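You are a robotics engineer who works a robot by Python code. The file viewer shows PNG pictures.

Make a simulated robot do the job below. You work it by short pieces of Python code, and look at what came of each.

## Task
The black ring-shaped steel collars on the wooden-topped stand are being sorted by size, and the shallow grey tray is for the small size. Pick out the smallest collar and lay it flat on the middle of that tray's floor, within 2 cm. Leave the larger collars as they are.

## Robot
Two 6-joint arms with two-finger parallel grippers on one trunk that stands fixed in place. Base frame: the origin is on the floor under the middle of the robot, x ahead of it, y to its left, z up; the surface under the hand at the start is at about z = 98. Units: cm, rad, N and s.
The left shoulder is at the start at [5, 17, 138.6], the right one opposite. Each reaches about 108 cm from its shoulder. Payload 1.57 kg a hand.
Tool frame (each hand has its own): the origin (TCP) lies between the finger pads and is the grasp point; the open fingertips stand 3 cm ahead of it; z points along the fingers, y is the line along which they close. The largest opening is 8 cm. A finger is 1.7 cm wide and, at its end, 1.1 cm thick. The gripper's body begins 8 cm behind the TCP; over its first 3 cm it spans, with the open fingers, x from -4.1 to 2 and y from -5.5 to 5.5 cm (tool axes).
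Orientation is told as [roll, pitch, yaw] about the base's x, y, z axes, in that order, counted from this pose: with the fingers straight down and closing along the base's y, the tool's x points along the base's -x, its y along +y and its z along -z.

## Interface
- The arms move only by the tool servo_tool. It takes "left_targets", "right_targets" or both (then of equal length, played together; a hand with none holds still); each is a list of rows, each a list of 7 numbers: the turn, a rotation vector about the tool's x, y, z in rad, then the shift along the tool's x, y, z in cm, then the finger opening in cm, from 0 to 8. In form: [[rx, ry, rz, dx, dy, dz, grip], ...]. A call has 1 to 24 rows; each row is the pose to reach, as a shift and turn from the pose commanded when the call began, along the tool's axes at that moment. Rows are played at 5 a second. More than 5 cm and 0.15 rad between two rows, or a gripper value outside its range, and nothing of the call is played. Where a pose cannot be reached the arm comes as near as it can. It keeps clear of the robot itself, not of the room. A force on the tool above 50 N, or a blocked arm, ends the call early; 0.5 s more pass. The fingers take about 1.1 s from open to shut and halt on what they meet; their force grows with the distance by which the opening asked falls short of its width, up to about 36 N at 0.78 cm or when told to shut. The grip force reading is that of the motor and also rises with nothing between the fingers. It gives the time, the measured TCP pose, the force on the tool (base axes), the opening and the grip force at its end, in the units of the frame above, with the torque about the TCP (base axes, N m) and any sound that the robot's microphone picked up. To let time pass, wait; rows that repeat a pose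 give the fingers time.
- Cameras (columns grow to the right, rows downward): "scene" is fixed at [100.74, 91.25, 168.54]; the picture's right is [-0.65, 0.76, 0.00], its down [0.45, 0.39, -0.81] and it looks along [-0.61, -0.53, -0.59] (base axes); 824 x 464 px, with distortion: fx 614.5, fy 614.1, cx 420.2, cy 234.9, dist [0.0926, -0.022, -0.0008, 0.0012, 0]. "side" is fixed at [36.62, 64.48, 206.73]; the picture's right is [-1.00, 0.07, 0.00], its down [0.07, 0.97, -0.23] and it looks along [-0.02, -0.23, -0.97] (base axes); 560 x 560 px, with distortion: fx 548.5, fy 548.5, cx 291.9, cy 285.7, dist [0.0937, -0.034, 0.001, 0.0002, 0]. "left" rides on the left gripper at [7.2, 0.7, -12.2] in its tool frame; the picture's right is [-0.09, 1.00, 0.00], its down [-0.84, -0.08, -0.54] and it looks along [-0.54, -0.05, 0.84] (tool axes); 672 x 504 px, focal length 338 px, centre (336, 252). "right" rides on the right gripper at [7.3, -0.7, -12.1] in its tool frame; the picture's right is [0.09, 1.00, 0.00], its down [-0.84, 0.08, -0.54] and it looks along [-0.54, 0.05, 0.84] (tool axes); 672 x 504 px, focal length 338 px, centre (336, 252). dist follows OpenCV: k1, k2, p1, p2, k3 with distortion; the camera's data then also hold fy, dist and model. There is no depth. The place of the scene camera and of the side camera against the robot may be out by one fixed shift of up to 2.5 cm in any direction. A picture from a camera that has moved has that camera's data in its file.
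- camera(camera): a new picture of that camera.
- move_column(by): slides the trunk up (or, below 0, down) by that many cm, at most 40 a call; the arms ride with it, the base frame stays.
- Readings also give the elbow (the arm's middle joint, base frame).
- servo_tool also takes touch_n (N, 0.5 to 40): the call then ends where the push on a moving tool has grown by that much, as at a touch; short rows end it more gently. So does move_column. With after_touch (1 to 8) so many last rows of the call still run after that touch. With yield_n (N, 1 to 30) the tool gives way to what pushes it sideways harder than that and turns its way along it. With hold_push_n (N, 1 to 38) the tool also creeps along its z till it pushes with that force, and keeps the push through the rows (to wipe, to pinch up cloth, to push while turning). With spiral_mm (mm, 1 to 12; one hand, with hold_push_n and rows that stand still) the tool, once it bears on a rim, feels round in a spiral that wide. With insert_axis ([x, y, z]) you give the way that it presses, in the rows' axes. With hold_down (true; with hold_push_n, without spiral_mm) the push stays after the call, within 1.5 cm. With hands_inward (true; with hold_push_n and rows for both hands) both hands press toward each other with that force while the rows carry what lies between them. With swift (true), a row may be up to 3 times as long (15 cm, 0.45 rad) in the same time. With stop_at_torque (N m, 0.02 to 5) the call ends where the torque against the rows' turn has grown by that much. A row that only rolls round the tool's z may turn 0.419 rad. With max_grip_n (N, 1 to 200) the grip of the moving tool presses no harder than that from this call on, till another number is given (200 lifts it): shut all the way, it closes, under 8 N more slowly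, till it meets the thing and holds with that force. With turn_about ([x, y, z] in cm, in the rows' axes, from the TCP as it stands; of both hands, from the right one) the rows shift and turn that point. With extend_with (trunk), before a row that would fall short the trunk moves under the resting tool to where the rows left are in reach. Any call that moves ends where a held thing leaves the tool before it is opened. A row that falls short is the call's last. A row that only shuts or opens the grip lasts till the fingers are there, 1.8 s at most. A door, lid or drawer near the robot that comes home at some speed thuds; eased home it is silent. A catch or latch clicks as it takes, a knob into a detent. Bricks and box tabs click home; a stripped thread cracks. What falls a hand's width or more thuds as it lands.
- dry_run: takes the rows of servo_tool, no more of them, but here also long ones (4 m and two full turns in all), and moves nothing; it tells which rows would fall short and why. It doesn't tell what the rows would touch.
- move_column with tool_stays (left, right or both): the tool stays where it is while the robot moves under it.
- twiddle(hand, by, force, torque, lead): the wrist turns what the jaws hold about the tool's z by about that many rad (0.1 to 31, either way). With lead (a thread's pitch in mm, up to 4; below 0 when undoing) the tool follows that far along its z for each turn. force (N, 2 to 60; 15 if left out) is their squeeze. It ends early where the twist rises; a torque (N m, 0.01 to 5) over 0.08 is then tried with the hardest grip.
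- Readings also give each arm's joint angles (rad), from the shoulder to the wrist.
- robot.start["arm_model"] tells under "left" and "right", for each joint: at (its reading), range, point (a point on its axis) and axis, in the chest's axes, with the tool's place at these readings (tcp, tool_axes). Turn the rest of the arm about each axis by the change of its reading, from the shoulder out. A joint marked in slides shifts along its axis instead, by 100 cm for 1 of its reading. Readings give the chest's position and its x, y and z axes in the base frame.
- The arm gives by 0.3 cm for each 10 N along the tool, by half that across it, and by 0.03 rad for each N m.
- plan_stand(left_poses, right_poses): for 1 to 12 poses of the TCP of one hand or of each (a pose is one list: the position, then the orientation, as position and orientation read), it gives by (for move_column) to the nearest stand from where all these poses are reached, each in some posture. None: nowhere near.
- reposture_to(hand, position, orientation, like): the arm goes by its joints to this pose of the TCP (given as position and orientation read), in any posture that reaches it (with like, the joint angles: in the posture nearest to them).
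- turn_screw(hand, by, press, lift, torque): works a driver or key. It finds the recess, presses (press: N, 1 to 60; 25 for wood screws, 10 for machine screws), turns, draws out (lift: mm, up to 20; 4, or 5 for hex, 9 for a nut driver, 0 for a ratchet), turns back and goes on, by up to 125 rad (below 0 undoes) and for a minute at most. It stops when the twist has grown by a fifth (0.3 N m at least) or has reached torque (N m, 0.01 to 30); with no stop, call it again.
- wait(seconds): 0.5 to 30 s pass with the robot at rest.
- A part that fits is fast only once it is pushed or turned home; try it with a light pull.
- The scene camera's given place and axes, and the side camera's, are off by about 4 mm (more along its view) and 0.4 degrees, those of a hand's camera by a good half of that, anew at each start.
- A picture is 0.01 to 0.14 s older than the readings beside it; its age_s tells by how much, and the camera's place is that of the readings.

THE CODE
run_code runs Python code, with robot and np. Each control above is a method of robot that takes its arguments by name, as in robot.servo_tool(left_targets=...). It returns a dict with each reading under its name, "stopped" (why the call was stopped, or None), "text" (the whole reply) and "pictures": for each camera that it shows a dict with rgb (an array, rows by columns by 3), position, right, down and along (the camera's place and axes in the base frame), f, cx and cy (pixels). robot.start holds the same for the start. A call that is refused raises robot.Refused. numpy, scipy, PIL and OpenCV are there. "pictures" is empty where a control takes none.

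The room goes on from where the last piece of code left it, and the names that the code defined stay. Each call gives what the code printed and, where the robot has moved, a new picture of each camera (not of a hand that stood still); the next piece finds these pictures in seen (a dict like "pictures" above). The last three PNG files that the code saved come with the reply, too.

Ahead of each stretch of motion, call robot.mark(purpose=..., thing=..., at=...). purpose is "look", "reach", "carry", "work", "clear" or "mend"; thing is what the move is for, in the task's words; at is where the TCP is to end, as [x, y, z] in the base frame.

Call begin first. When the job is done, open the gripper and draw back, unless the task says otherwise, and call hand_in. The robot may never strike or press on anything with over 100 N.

Request:
begin()

```text
The code runs in /workdir/runs/start0.
t: 0.0
left_position: [20.49, 63.75, 116.4]
left_orientation: [-0.002, 0.0, 0.0]
left_force: [-0.3, -0.7, -0.6]
left_wrist_torque: [-0.02, -0.01, 0.0]
left_gripper_width: 8.02
left_grasp_force: 0.1
left_joint angles: [1.25, 0.0, 0.052, 0.038, 0.0, -1.571, -1.25]
left_elbow: [17.25, 53.95, 138.55]
right_position: [73.96, 5.55, 116.46]
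right_orientation: [0.0, -0.001, 0.0]
right_force: [0.7, 0.3, 0.4]
right_wrist_torque: [-0.01, -0.01, -0.01]
right_gripper_width: 8.02
right_grasp_force: 0.1
right_joint angles: [-0.316, 0.0, 0.148, 0.178, 0.0, -1.571, 0.316]
right_elbow: [64.5, 2.5, 138.91]
trunk travel left (down, up): [-89.1, 7.9]
chest position: [0.04, 0.19, 138.47]
chest axes: [[1.0, 0.0, -0.0001], [0.0, 1.0, -0.001], [0.0001, 0.001, 1.0]]
at 0 s; pictures: scene, right, left, side
```

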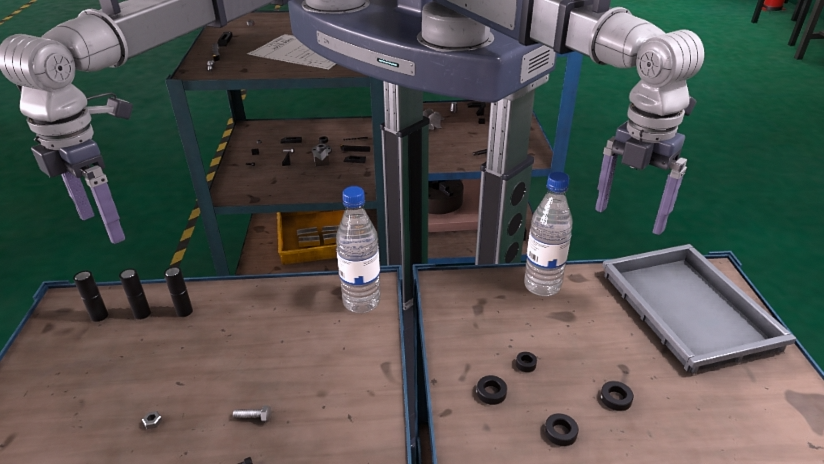

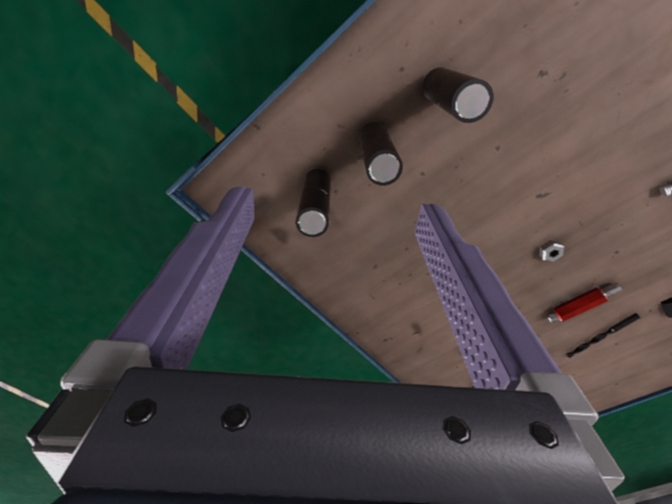

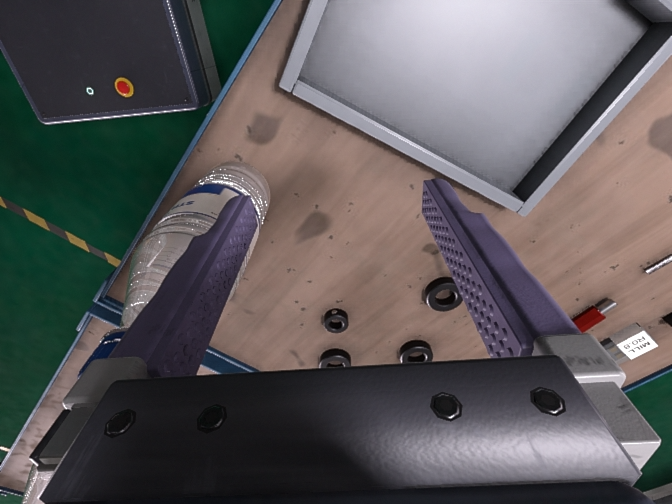

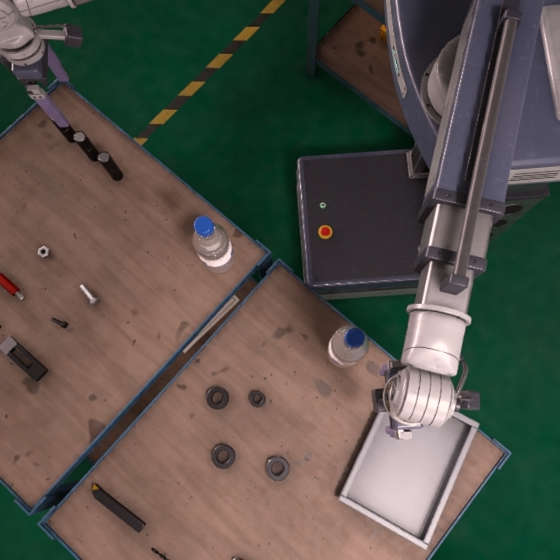

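```python
import cv2, json
from PIL import Image
S=robot.start
print(S.keys())
P=S['pictures']
for k,p in P.items():
    print(k,{a:(b if a!='rgb' else b.shape) for a,b in p.items()})
print(S['arm_model'])
def crop(p,box,s,name):
    im=Image.fromarray(p['rgb']).crop(box); im=im.resize((im.width*s,im.height*s),Image.BICUBIC); im.save(name)
crop(P['scene'],(440,310,680,464),5,'a.png')
crop(P['side'],(170,300,520,560),4,'b.png')
crop(P['left'],(260,0,672,400),3,'c.png')
```

```text
dict_keys(['stopped', 'text', 't', 'left_position', 'left_orientation', 'left_force', 'left_wrist_torque', 'left_gripper_width', 'left_grasp_force', 'left_joint angles', 'left_elbow', 'right_position', 'right_orientation', 'right_force', 'right_wrist_torque', 'right_gripper_width', 'right_grasp_force', 'right_joint angles', 'right_elbow', 'trunk travel left (down, up)', 'chest position', 'chest axes', 'pictures', 'arm_model'])
scene {'position': array([100.74,  91.25, 168.54]), 'right': array([-0.6543,  0.7562,  0.    ]), 'down': array([ 0.445 ,  0.385 , -0.8085]), 'along': array([-0.6114, -0.5291, -0.5884]), 'f': 614.5, 'cx': 420.2, 'cy': 234.9, 'fy': 614.1, 'dist': array([ 0.0926, -0.022 , -0.0008,  0.0012,  0.    ]), 'model': 'radial', 'age_s': 0.088, 'rgb': (464, 824, 3)}
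right {'position': array([ 66.69,   5.06, 128.7 ]), 'right': array([-9.240e-02,  9.958e-01, -9.000e-04]), 'down': array([0.8359, 0.0781, 0.5433]), 'along': array([ 0.541 ,  0.0494, -0.8396]), 'f': 337.9, 'cx': 336.0, 'cy': 252.0, 'age_s': 0.032, 'rgb': (504, 672, 3)}
left {'position': array([ 13.17,  64.47, 128.61]), 'right': array([9.240e-02, 9.958e-01, 1.000e-04]), 'down': array([ 0.8368, -0.0776,  0.542 ]), 'along': array([ 0.5396, -0.0499, -0.8404]), 'f': 337.9, 'cx': 336.0, 'cy': 252.0, 'age_s': 0.032, 'rgb': (504, 672, 3)}
side {'position': array([ 36.62,  64.48, 206.73]), 'right': array([-0.9975,  0.0708,  0.    ]), 'down': array([ 0.069 ,  0.9713, -0.2278]), 'along': array([-0.0161, -0.2272, -0.9737]), 'f': 548.5, 'cx': 291.9, 'cy': 285.7, 'fy': 548.5, 'dist': array([ 0.0937, -0.034 ,  0.001 ,  0.0002,  0.    ]), 'model': 'radial', 'age_s': 0.09, 'rgb': (560, 560, 3)}
{'left': {'at': [1.25, 0.0, 0.05219, 0.0391, 0.0, -1.5708, -1.24983], 'range': [[-1.8675, 1.8675], [0.0, 0.0], [0.0, 0.24435], [0.0, 0.24435], [-2.86234, 2.86234], [-2.00713, 2.00713], [-3.00197, 3.00197]], 'point': [[4.99, 16.88, -10.92], [4.98, 16.87, 0.08], [15.46, 48.4, 0.12], [17.33, 54.01, 0.12], [17.33, 54.01, 0.12], [20.48, 63.5, 0.13], [20.48, 63.51, -6.37]], 'axis': [[-0.0001, -0.001, 1.0], [0.0, 0.0, 0.0], [0.3154, 0.949, 0.001], [0.3154, 0.949, 0.001], [-0.3154, -0.949, -0.001], [0.949, -0.3154, -0.0002], [0.0, -0.0009, 1.0]], 'slides': [False, False, True, True, False, False, False], 'tcp': [20.48, 63.52, -21.87], 'tool_axes': [[-1.0, 0.0, 0.0], [0.0, 1.0, 0.0009], [0.0, 0.0009, -1.0]]}, 'right': {'at': [-0.31573, 0.0, 0.14783, 0.17767, 0.0, -1.5708, 0.3159], 'range': [[-1.8675, 1.8675], [0.0, 0.0], [0.0, 0.24435], [0.0, 0.24435], [-2.86234, 2.86234], [-2.00713, 2.00713], [-3.00197, 3.00197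]], 'point': [[4.99, -17.12, -10.95], [4.98, -17.13, 0.05], [45.65, -3.85, 0.07], [64.43, 2.29, 0.08], [64.43, 2.29, 0.08], [73.94, 5.4, 0.08], [73.94, 5.4, -6.42]], 'axis': [[0.0001, 0.001, -1.0], [0.0, 0.0, 0.0], [0.9506, 0.3106, 0.0004], [0.9506, 0.3106, 0.0004], [0.9506, 0.3106, 0.0004], [0.3106, -0.9505, -0.0008], [0.0001, 0.0009, -1.0]], 'slides': [False, False, True, True, False, False, False], 'tcp': [73.94, 5.42, -21.92], 'tool_axes': [[-1.0, 0.0001, -0.0001], [0.0001, 1.0, 0.0009], [0.0001, 0.0009, -1.0]]}}
at 0 s; pictures: a.png, b.png, c.png
```

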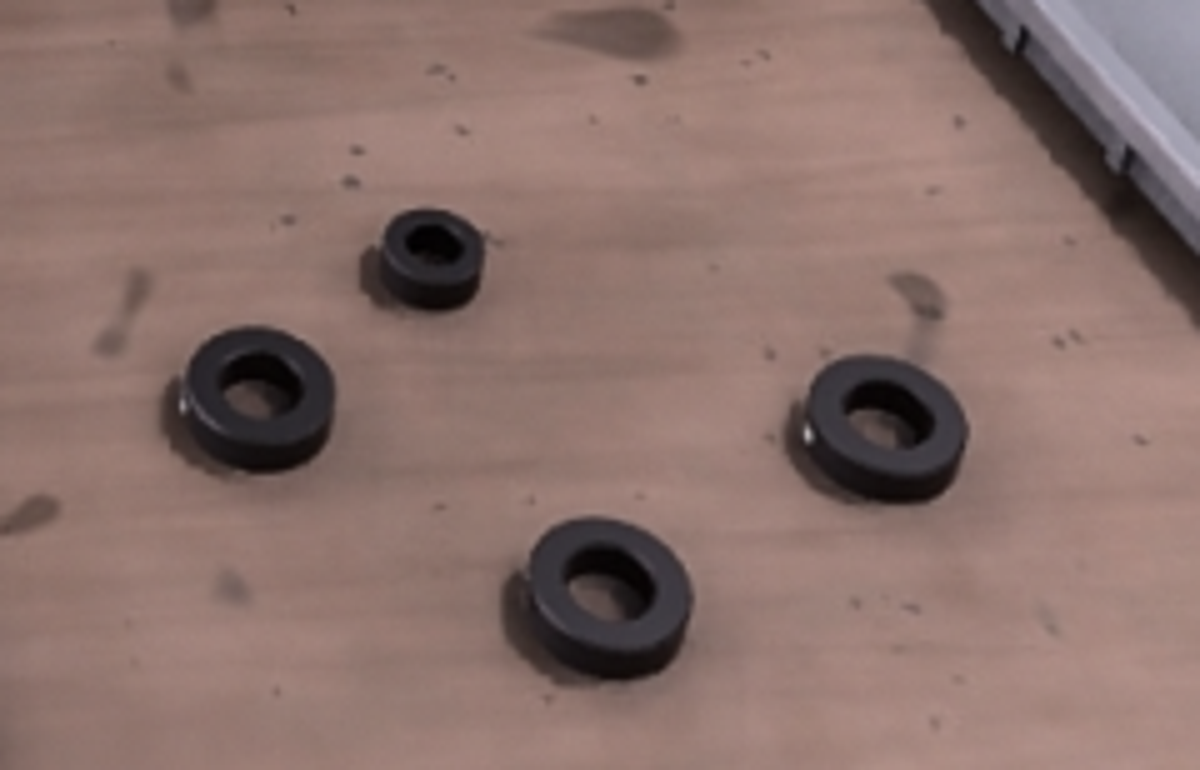

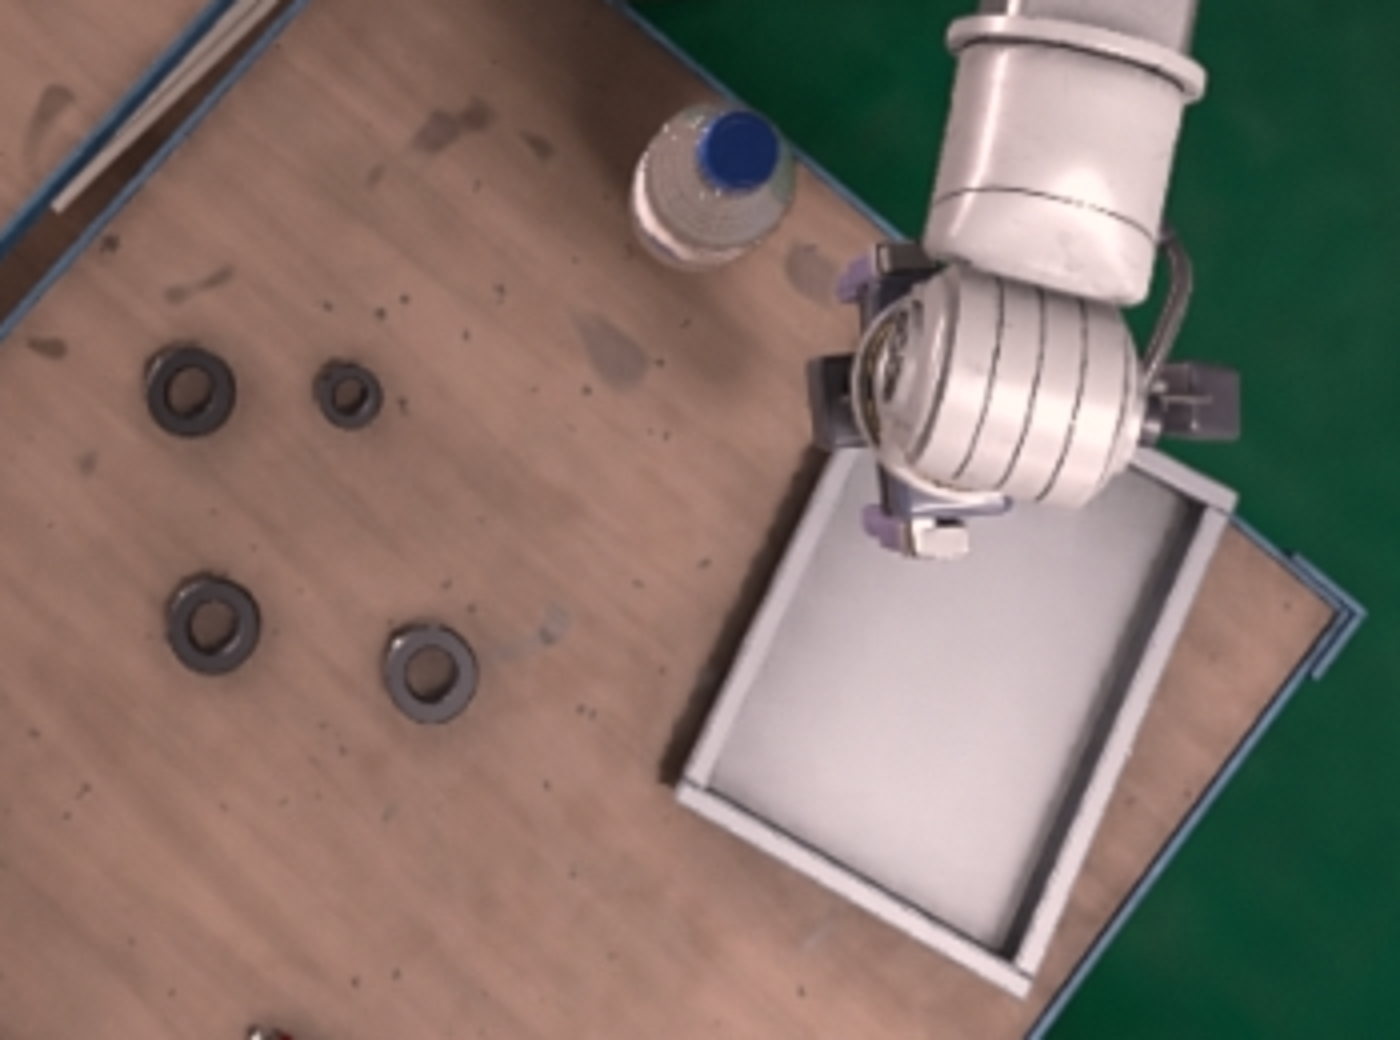

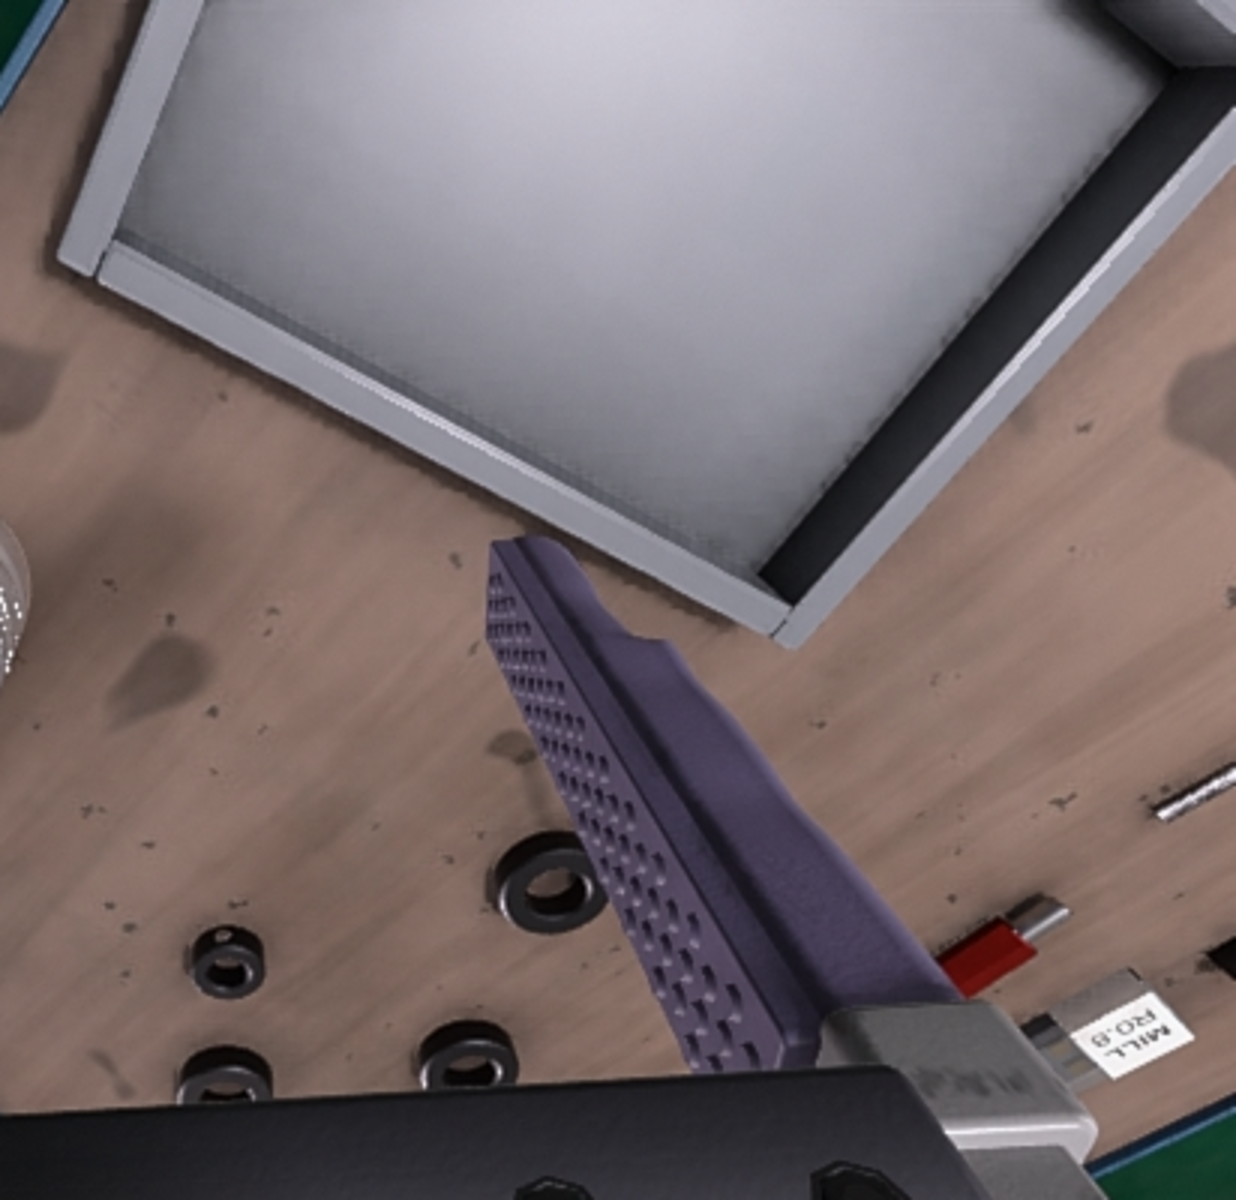

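```python
def ray(p,u,v):
    K=np.array([[p['f'],0,p['cx']],[0,p.get('fy',p['f']),p['cy']],[0,0,1]])
    d=np.array(p.get('dist',np.zeros(5)),float)
    x,y=cv2.undistortPoints(np.array([[[u,v]]],float),K,d)[0,0]
    r=x*np.array(p['right'])+y*np.array(p['down'])+np.array(p['along'])
    return np.array(p['position'],float),r/np.linalg.norm(r)
def onz(p,u,v,z):
    o,r=ray(p,u,v); return o+r*(z-o[2])/r[2]
def tri(obs):
    A=np.zeros((3,3));b=np.zeros(3);rs=[]
    for p,u,v in obs:
        o,r=ray(p,u,v);M=np.eye(3)-np.outer(r,r);A+=M;b+=M@o;rs.append((o,M))
    X=np.linalg.solve(A,b)
    return X.round(2),[round(float(np.linalg.norm(M@(X-o))),2) for o,M in rs]
def proj(p,X):
    X=np.atleast_2d(np.array(X,float))-p['position']
    C=np.stack([X@p['right'],X@p['down'],X@p['along']],1)
    K=np.array([[p['f'],0,p['cx']],[0,p.get('fy',p['f']),p['cy']],[0,0,1]])
    return cv2.projectPoints(C,np.zeros(3),np.zeros(3),K,np.array(p.get('dist',np.zeros(5)),float))[0][:,0]
sc,sd,L,R=P['scene'],P['side'],P['left'],P['right']
def a(u,v): return (sc,440+u/5-.5,310+v/5-.5)
def b(u,v): return (sd,170+u/4-.5,300+v/4-.5)
def c(u,v): return (L,260+u/3-.5,v/3-.5)
F={'small':[a(433,243),b(348,396),c(228,970)],
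'big1':[a(260,381),b(189,392)],
'big2':[a(611,582),b(213,626),c(470,1072)],
'big3':[a(888,414),b(430,675),c(551,893)],
'trayA':[(sc,688,364),b(677,797),c(792,648)],
'trayB':[(sc,795,339),b(1026,996)],
'trayC':[(sc,690,244.5),b(1238,497)],
'trayD':[(sc,603,261),c(57,259)],
'cap1':[(sc,558,176),b(741,148)],
'cap2':[(sc,353,191),(sd,203,225)],
'cyl1':[(sc,82,275),(R,312,222)],
'cyl2':[(sc,128,273),(R,384,168),(sd,79,136)],
'cyl3':[(sc,173,271),(R,472,101),(sd,103,157)],
'cornerR':[(sc,43,283),(R,168,191)],
'cornerL':[(sc,415,266),(sd,278,260),(L,95,300)],
'stain':[a(622,32),b(615,352),c(163,678)],
}
for k,o in F.items():
    print(k,tri(o))
    if len(o)==3: print('   ',tri(o[:2]),tri(o[1:]),tri([o[0],o[2]]))
crop(sc,(580,220,824,400),5,'a.png')
crop(sc,(0,100,260,400),4,'b.png')
crop(sd,(0,0,200,220),5,'c.png')
```

```text
small (array([42.59, 61.41, 99.24]), [0.41, 0.7, 0.49])
    (array([ 42.95,  61.4 , 100.11]), [0.4, 0.4]) (array([43.26, 61.29, 98.01]), [0.33, 0.33]) (array([42.1 , 61.58, 99.27]), [0.16, 0.16])
big1 (array([ 50.47,  60.6 , 100.06]), [0.34, 0.34])
big2 (array([49.49, 71.33, 99.23]), [0.35, 0.64, 0.39])
    (array([49.74, 71.24, 99.87]), [0.41, 0.41]) (array([49.99, 71.34, 98.5 ]), [0.4, 0.4]) (array([49.09, 71.5 , 99.22]), [0.06, 0.06])
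big3 (array([39.54, 74.16, 99.28]), [0.42, 0.63, 0.31])
    (array([39.88, 74.13, 99.95]), [0.44, 0.44]) (array([39.98, 74.17, 98.45]), [0.34, 0.34]) (array([39.14, 74.3 , 99.29]), [0.08, 0.08])
trayA (array([ 28.97,  79.89, 100.7 ]), [0.05, 0.47, 0.51])
    (array([ 29.21,  79.69, 100.85]), [0.19, 0.19]) (array([ 28.98,  79.94, 100.63]), [0.48, 0.48]) (array([ 28.78,  80.07, 100.7 ]), [0.27, 0.27])
trayB (array([ 14.78,  88.88, 101.21]), [0.59, 0.59])
trayC (array([  2.37,  68.81, 101.68]), [0.58, 0.58])
trayD (array([ 15.94,  59.98, 101.34]), [0.03, 0.03])
cap1 (array([ 25.75,  53.59, 120.51]), [0.36, 0.36])
cap2 (array([ 49.02,  33.19, 120.5 ]), [0.17, 0.17])
cyl1 (array([ 78.43,   4.23, 107.19]), [0.28, 0.28])
cyl2 (array([ 73.96,   8.72, 107.41]), [0.13, 0.29, 0.33])
    (array([ 73.87,   8.78, 107.23]), [0.13, 0.13]) (array([ 73.79,   8.75, 107.89]), [0.26, 0.26]) (array([ 74.1 ,   8.62, 107.38]), [0.2, 0.2])
cyl3 (array([ 69.42,  13.28, 107.36]), [0.19, 0.16, 0.3])
    (array([ 69.29,  13.31, 107.18]), [0.01, 0.01]) (array([ 69.42,  13.21, 107.6 ]), [0.2, 0.2]) (array([ 69.51,  13.37, 107.46]), [0.23, 0.23])
cornerR (array([80.67, -9.63, 99.28]), [0.33, 0.33])
cornerL (array([36.69, 34.06, 98.86]), [0.46, 0.67, 0.36])
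    (array([37.07, 34.38, 99.73]), [0.44, 0.44]) (array([37.23, 33.32, 97.68]), [0.1, 0.1]) (array([36.28, 34.3 , 98.9 ]), [0.12, 0.12])
stain (array([29.67, 60.36, 98.1 ]), [0.39, 0.75, 0.44])
    (array([30.04, 60.31, 98.72]), [0.5, 0.5]) (array([30.15, 60.12, 96.5 ]), [0.38, 0.38]) (array([29.32, 60.63, 98.19]), [0.08, 0.08])
at 0 s; pictures: a.png, b.png, c.png
```

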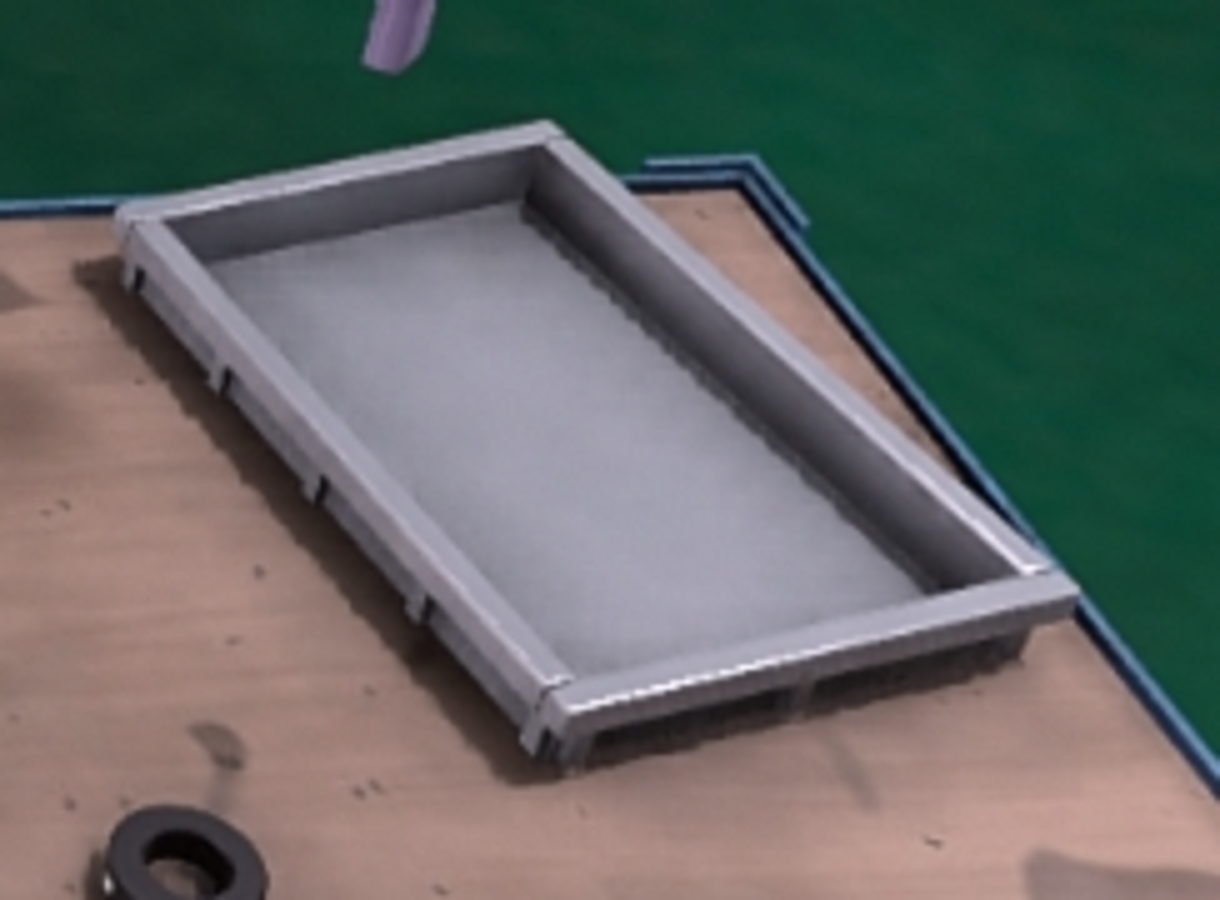

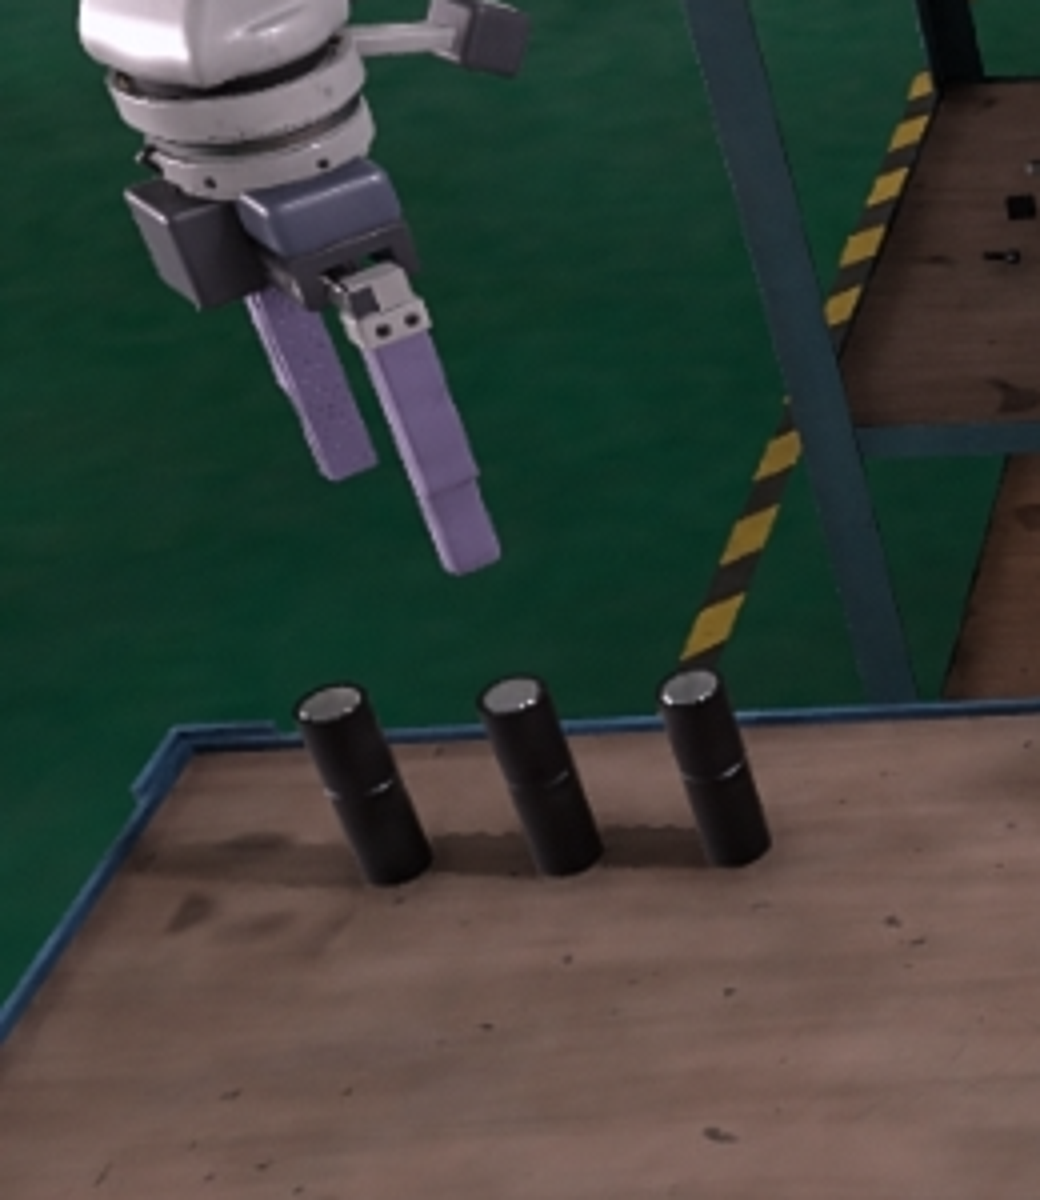

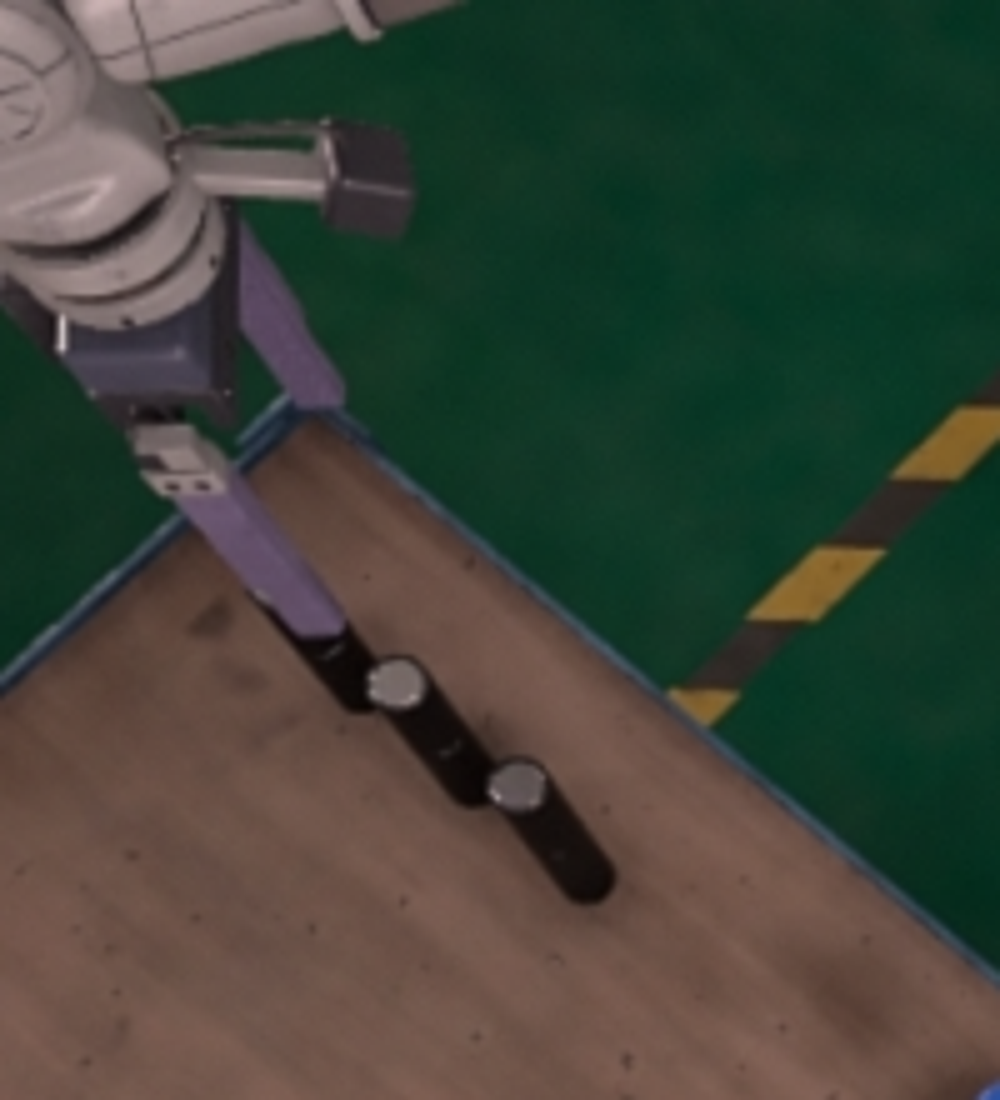

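```python
from scipy.spatial.transform import Rotation as Ro
R0=np.diag([-1.,1,-1])
def rows_from(p0,pts,grips):
    return [[0,0,0,*map(float,R0.T@(np.array(p)-np.array(p0))),float(g)] for p,g in zip(pts,grips)]
l0=np.array(S['left_position']); r0=np.array(S['right_position'])
for z in (116.4,113,110,106,101.3):
    print(z,robot.dry_run(left_targets=rows_from(l0,[(30,68,116.4),(42.2,61.5,116.4),(42.2,61.5,z)],[6,6,6]))['text'])
print(robot.dry_run(right_targets=rows_from(r0,[(56,-0.5,116.46)],[8]))['text'])
print(robot.plan_stand(left_poses=[[42.2,61.5,101.3,0,0,0],[15.5,74.4,101.6,0,0,0]])['text'])
print('cart leg',onz(sd,311,73,0))
for z in (80,90,95,100,105): print(z,onz(sc,168,81,z))
crop(sc,(280,0,720,300),3,'a.png')
crop(sd,(300,0,560,460),3,'b.png')
```

```text
116.4 every row is in reach
113 left hand would fall short: row 3 (row 3: the arm can't take that pose from this posture; short by 3.5 cm and 0.0 rad; no clear posture reaches the last pose from here; with extend_with the robot looks for a place from which the rows are in reach)
110 left hand would fall short: row 3 (row 3: the arm can't take that pose from this posture; short by 6.5 cm and 0.0 rad; no clear posture reaches the last pose from here; with extend_with the robot looks for a place from which the rows are in reach)
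106 left hand would fall short: row 3 (row 3: the arm can't take that pose from this posture; short by 10.5 cm and 0.0 rad; no clear posture reaches the last pose from here; with extend_with the robot looks for a place from which the rows are in reach)
101.3 left hand would fall short: row 3 (row 3: the arm can't take that pose from this posture; short by 15.2 cm and 0.0 rad; the last pose is in reach with the trunk moved by -15.0 cm; with extend_with the robot looks for a place from which the rows are in reach)
every row is in reach
by: None
cart leg [ 18.70347051 -74.74448746   0.        ]
80 [  -3.10578129 -119.70815173   80.        ]
90 [  8.6229042 -95.8818414  90.       ]
95 [ 14.48724694 -83.96868623  95.        ]
100 [ 20.35158968 -72.05553106 100.        ]
105 [ 26.21593243 -60.14237589 105.        ]
at 0 s; pictures: scene, side, a.png, b.png
```

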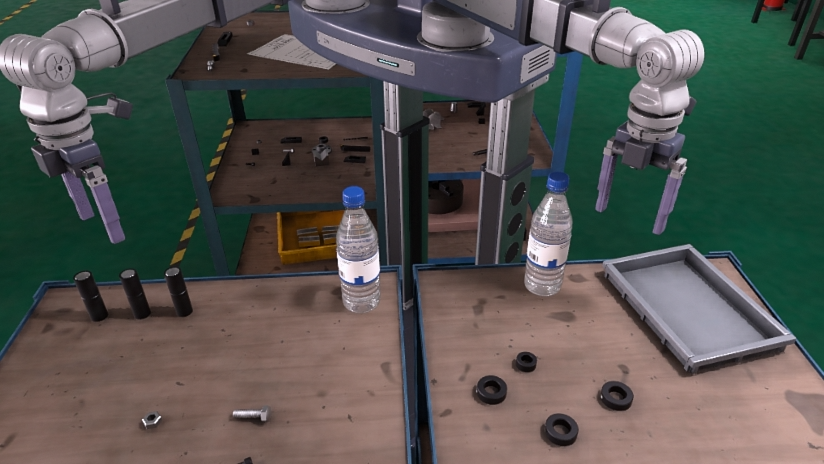

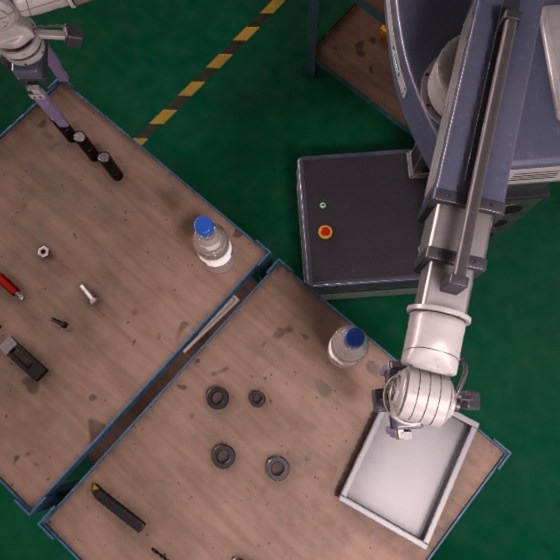

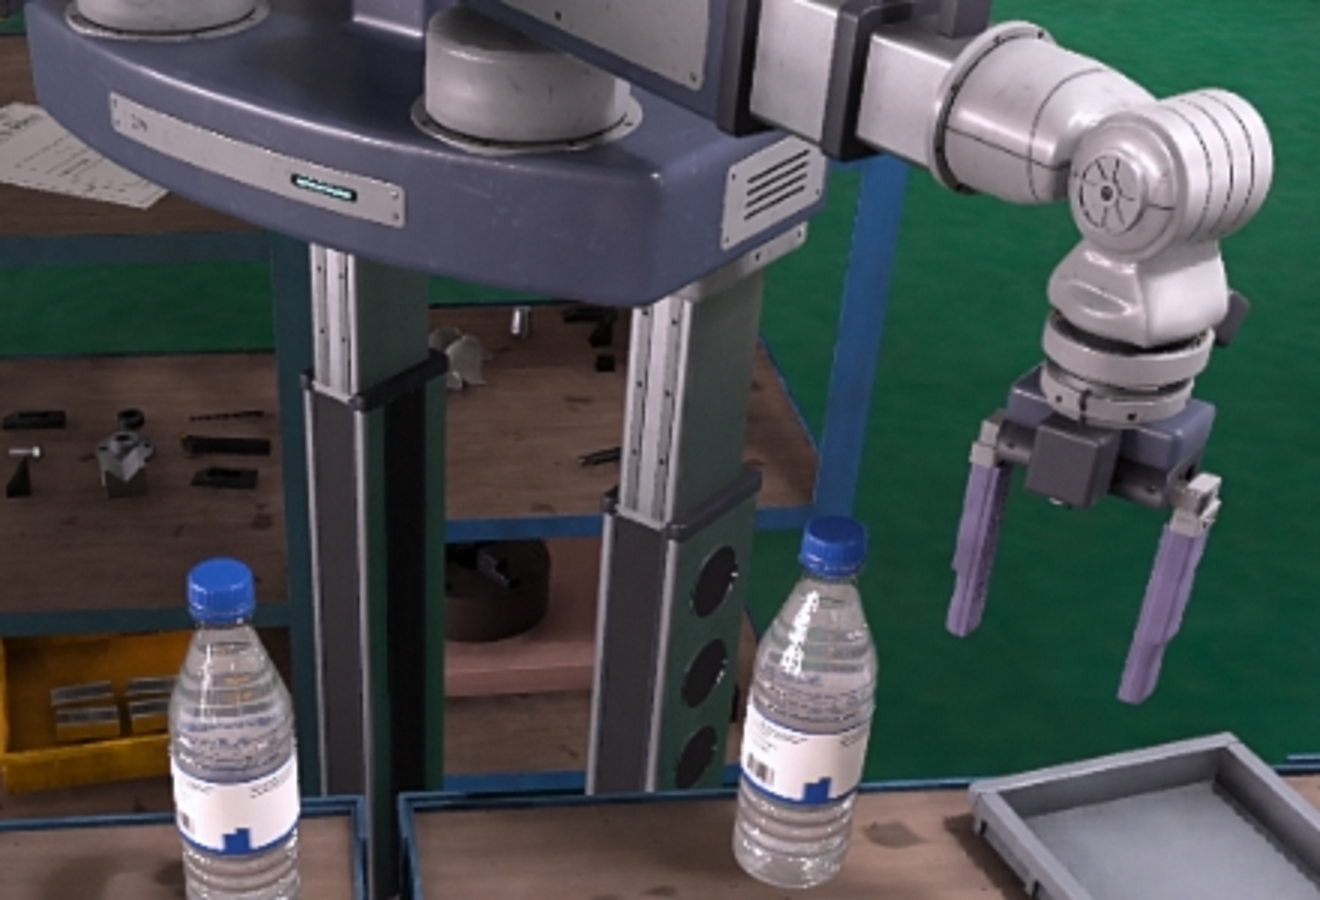

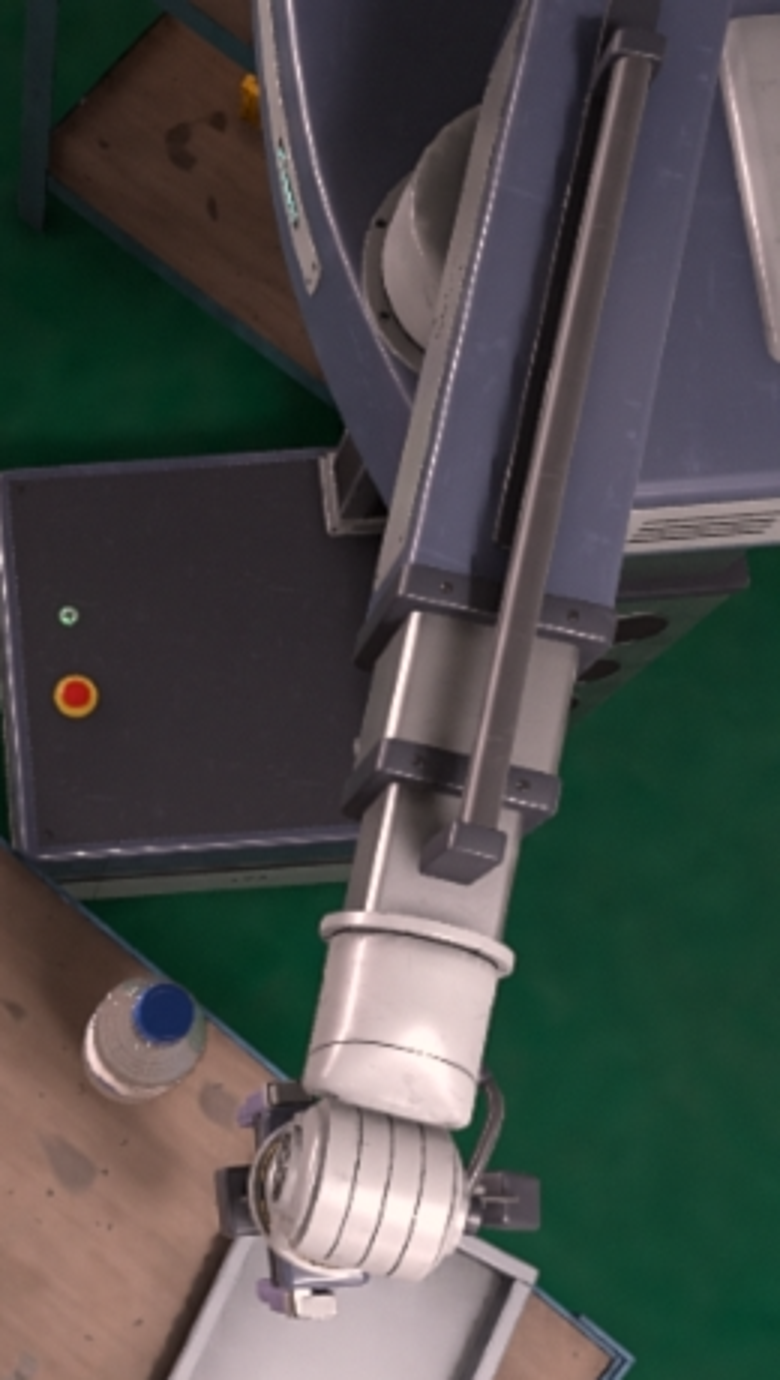

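```python
print(proj(sc,[[20.49,63.75-4.55,113.4],[20.49,63.75+4.55,113.4],[73.96,5.55-4.55,113.46],[73.96,5.55+4.55,113.46]]))
def ease(n):
    t=np.arange(1,n+1)/n; return (t*t*(3-2*t))[:,None]
s=ease(11)
l1=np.array([42.2,61.5,l0[2]]); lc=np.array([30,68.,l0[2]])
lp=(1-s)**2*l0+2*s*(1-s)*lc+s*s*l1
r1=np.array([58.,0.35,r0[2]]); rp=r0+s*(r1-r0)
g=np.interp(s[:,0],[0,.4],[8,5.6])
robot.mark(purpose='reach',thing='smallest collar',at=[42.2,61.5,101.3])
o=robot.servo_tool(left_targets=rows_from(l0,lp,g),right_targets=rows_from(r0,rp,[8]*11))
print(o['text'])
```

```text
[[598.16559195 213.03854842]
 [654.07580764 235.05468108]
 [ 90.17558839 220.89883607]
 [121.08567636 244.14928982]]
t: 3.4
left_position: [42.17, 61.62, 116.51]
left_orientation: [-0.004, 0.002, 0.0]
left_force: [0.4, -0.4, 0.7]
left_wrist_torque: [0.01, 0.0, 0.01]
left_gripper_width: 5.63
left_grasp_force: 0.1
left_joint angles: [0.874, 0.0, 0.096, 0.084, 0.0, -1.574, -0.874]
left_elbow: [35.59, 54.01, 138.5]
right_position: [57.8, 0.46, 116.51]
right_orientation: [0.0, -0.001, 0.0]
right_force: [1.2, -0.1, 0.1]
right_wrist_torque: [-0.01, 0.0, -0.01]
right_gripper_width: 8.02
right_grasp_force: 0.1
right_joint angles: [-0.318, 0.0, 0.065, 0.093, -0.002, -1.571, 0.318]
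right_elbow: [48.35, -2.76, 138.67]
left joints allow a turn about the tool's z of: [2.094, -3.84]
right joints allow a turn about the tool's z of: [2.618, -3.316]
trunk travel left (down, up): [-89.1, 7.9]
chest position: [0.04, 0.18, 138.47]
chest axes: [[1.0, 0.0, -0.0002], [0.0, 1.0, -0.0008], [0.0002, 0.0008, 1.0]]
at 3 s; pictures: scene, right, left, side
```

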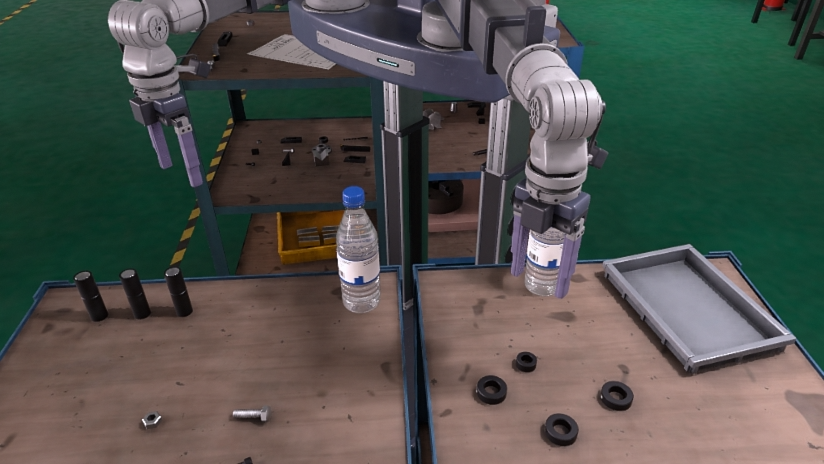

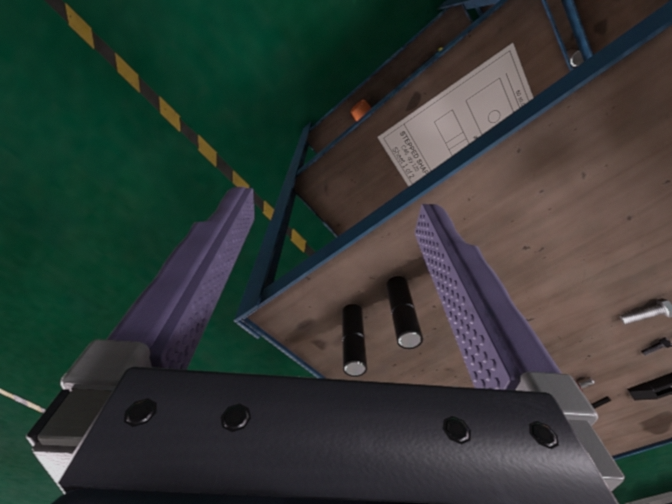

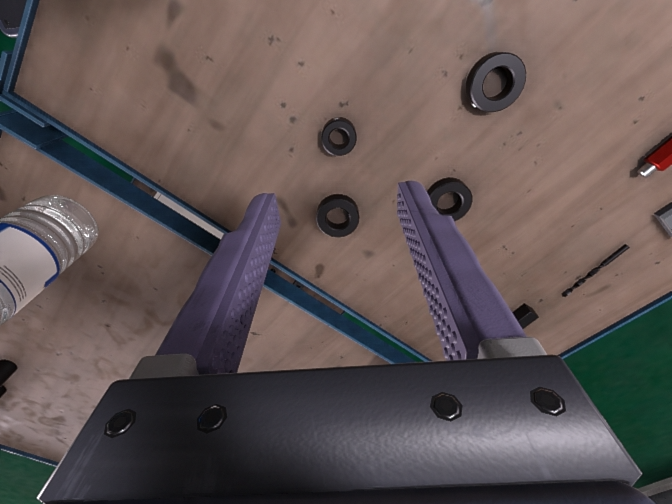

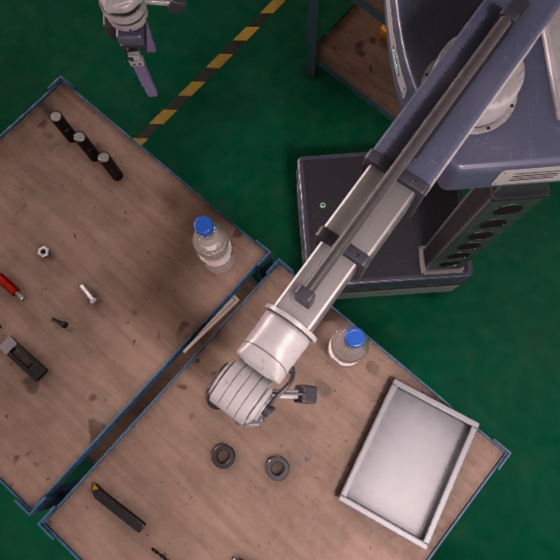

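```python
P1=dict(seen); L1=P1['left']
print({k:v for k,v in L1.items() if k!='rgb'})
crop(L1,(240,10,540,250),4,'a.png')
crop(L,(270,200,480,380),6,'b.png')
crop(P1['side'],(320,310,520,560),5,'c.png')
```

```text
{'position': array([ 34.98,  62.3 , 128.59]), 'right': array([ 0.0919,  0.9958, -0.0047]), 'down': array([ 0.8387, -0.0749,  0.5394]), 'along': array([ 0.5368, -0.0535, -0.842 ]), 'f': 337.9, 'cx': 336.0, 'cy': 252.0, 'age_s': 0.029}
at 3 s; pictures: a.png, b.png, c.png
```

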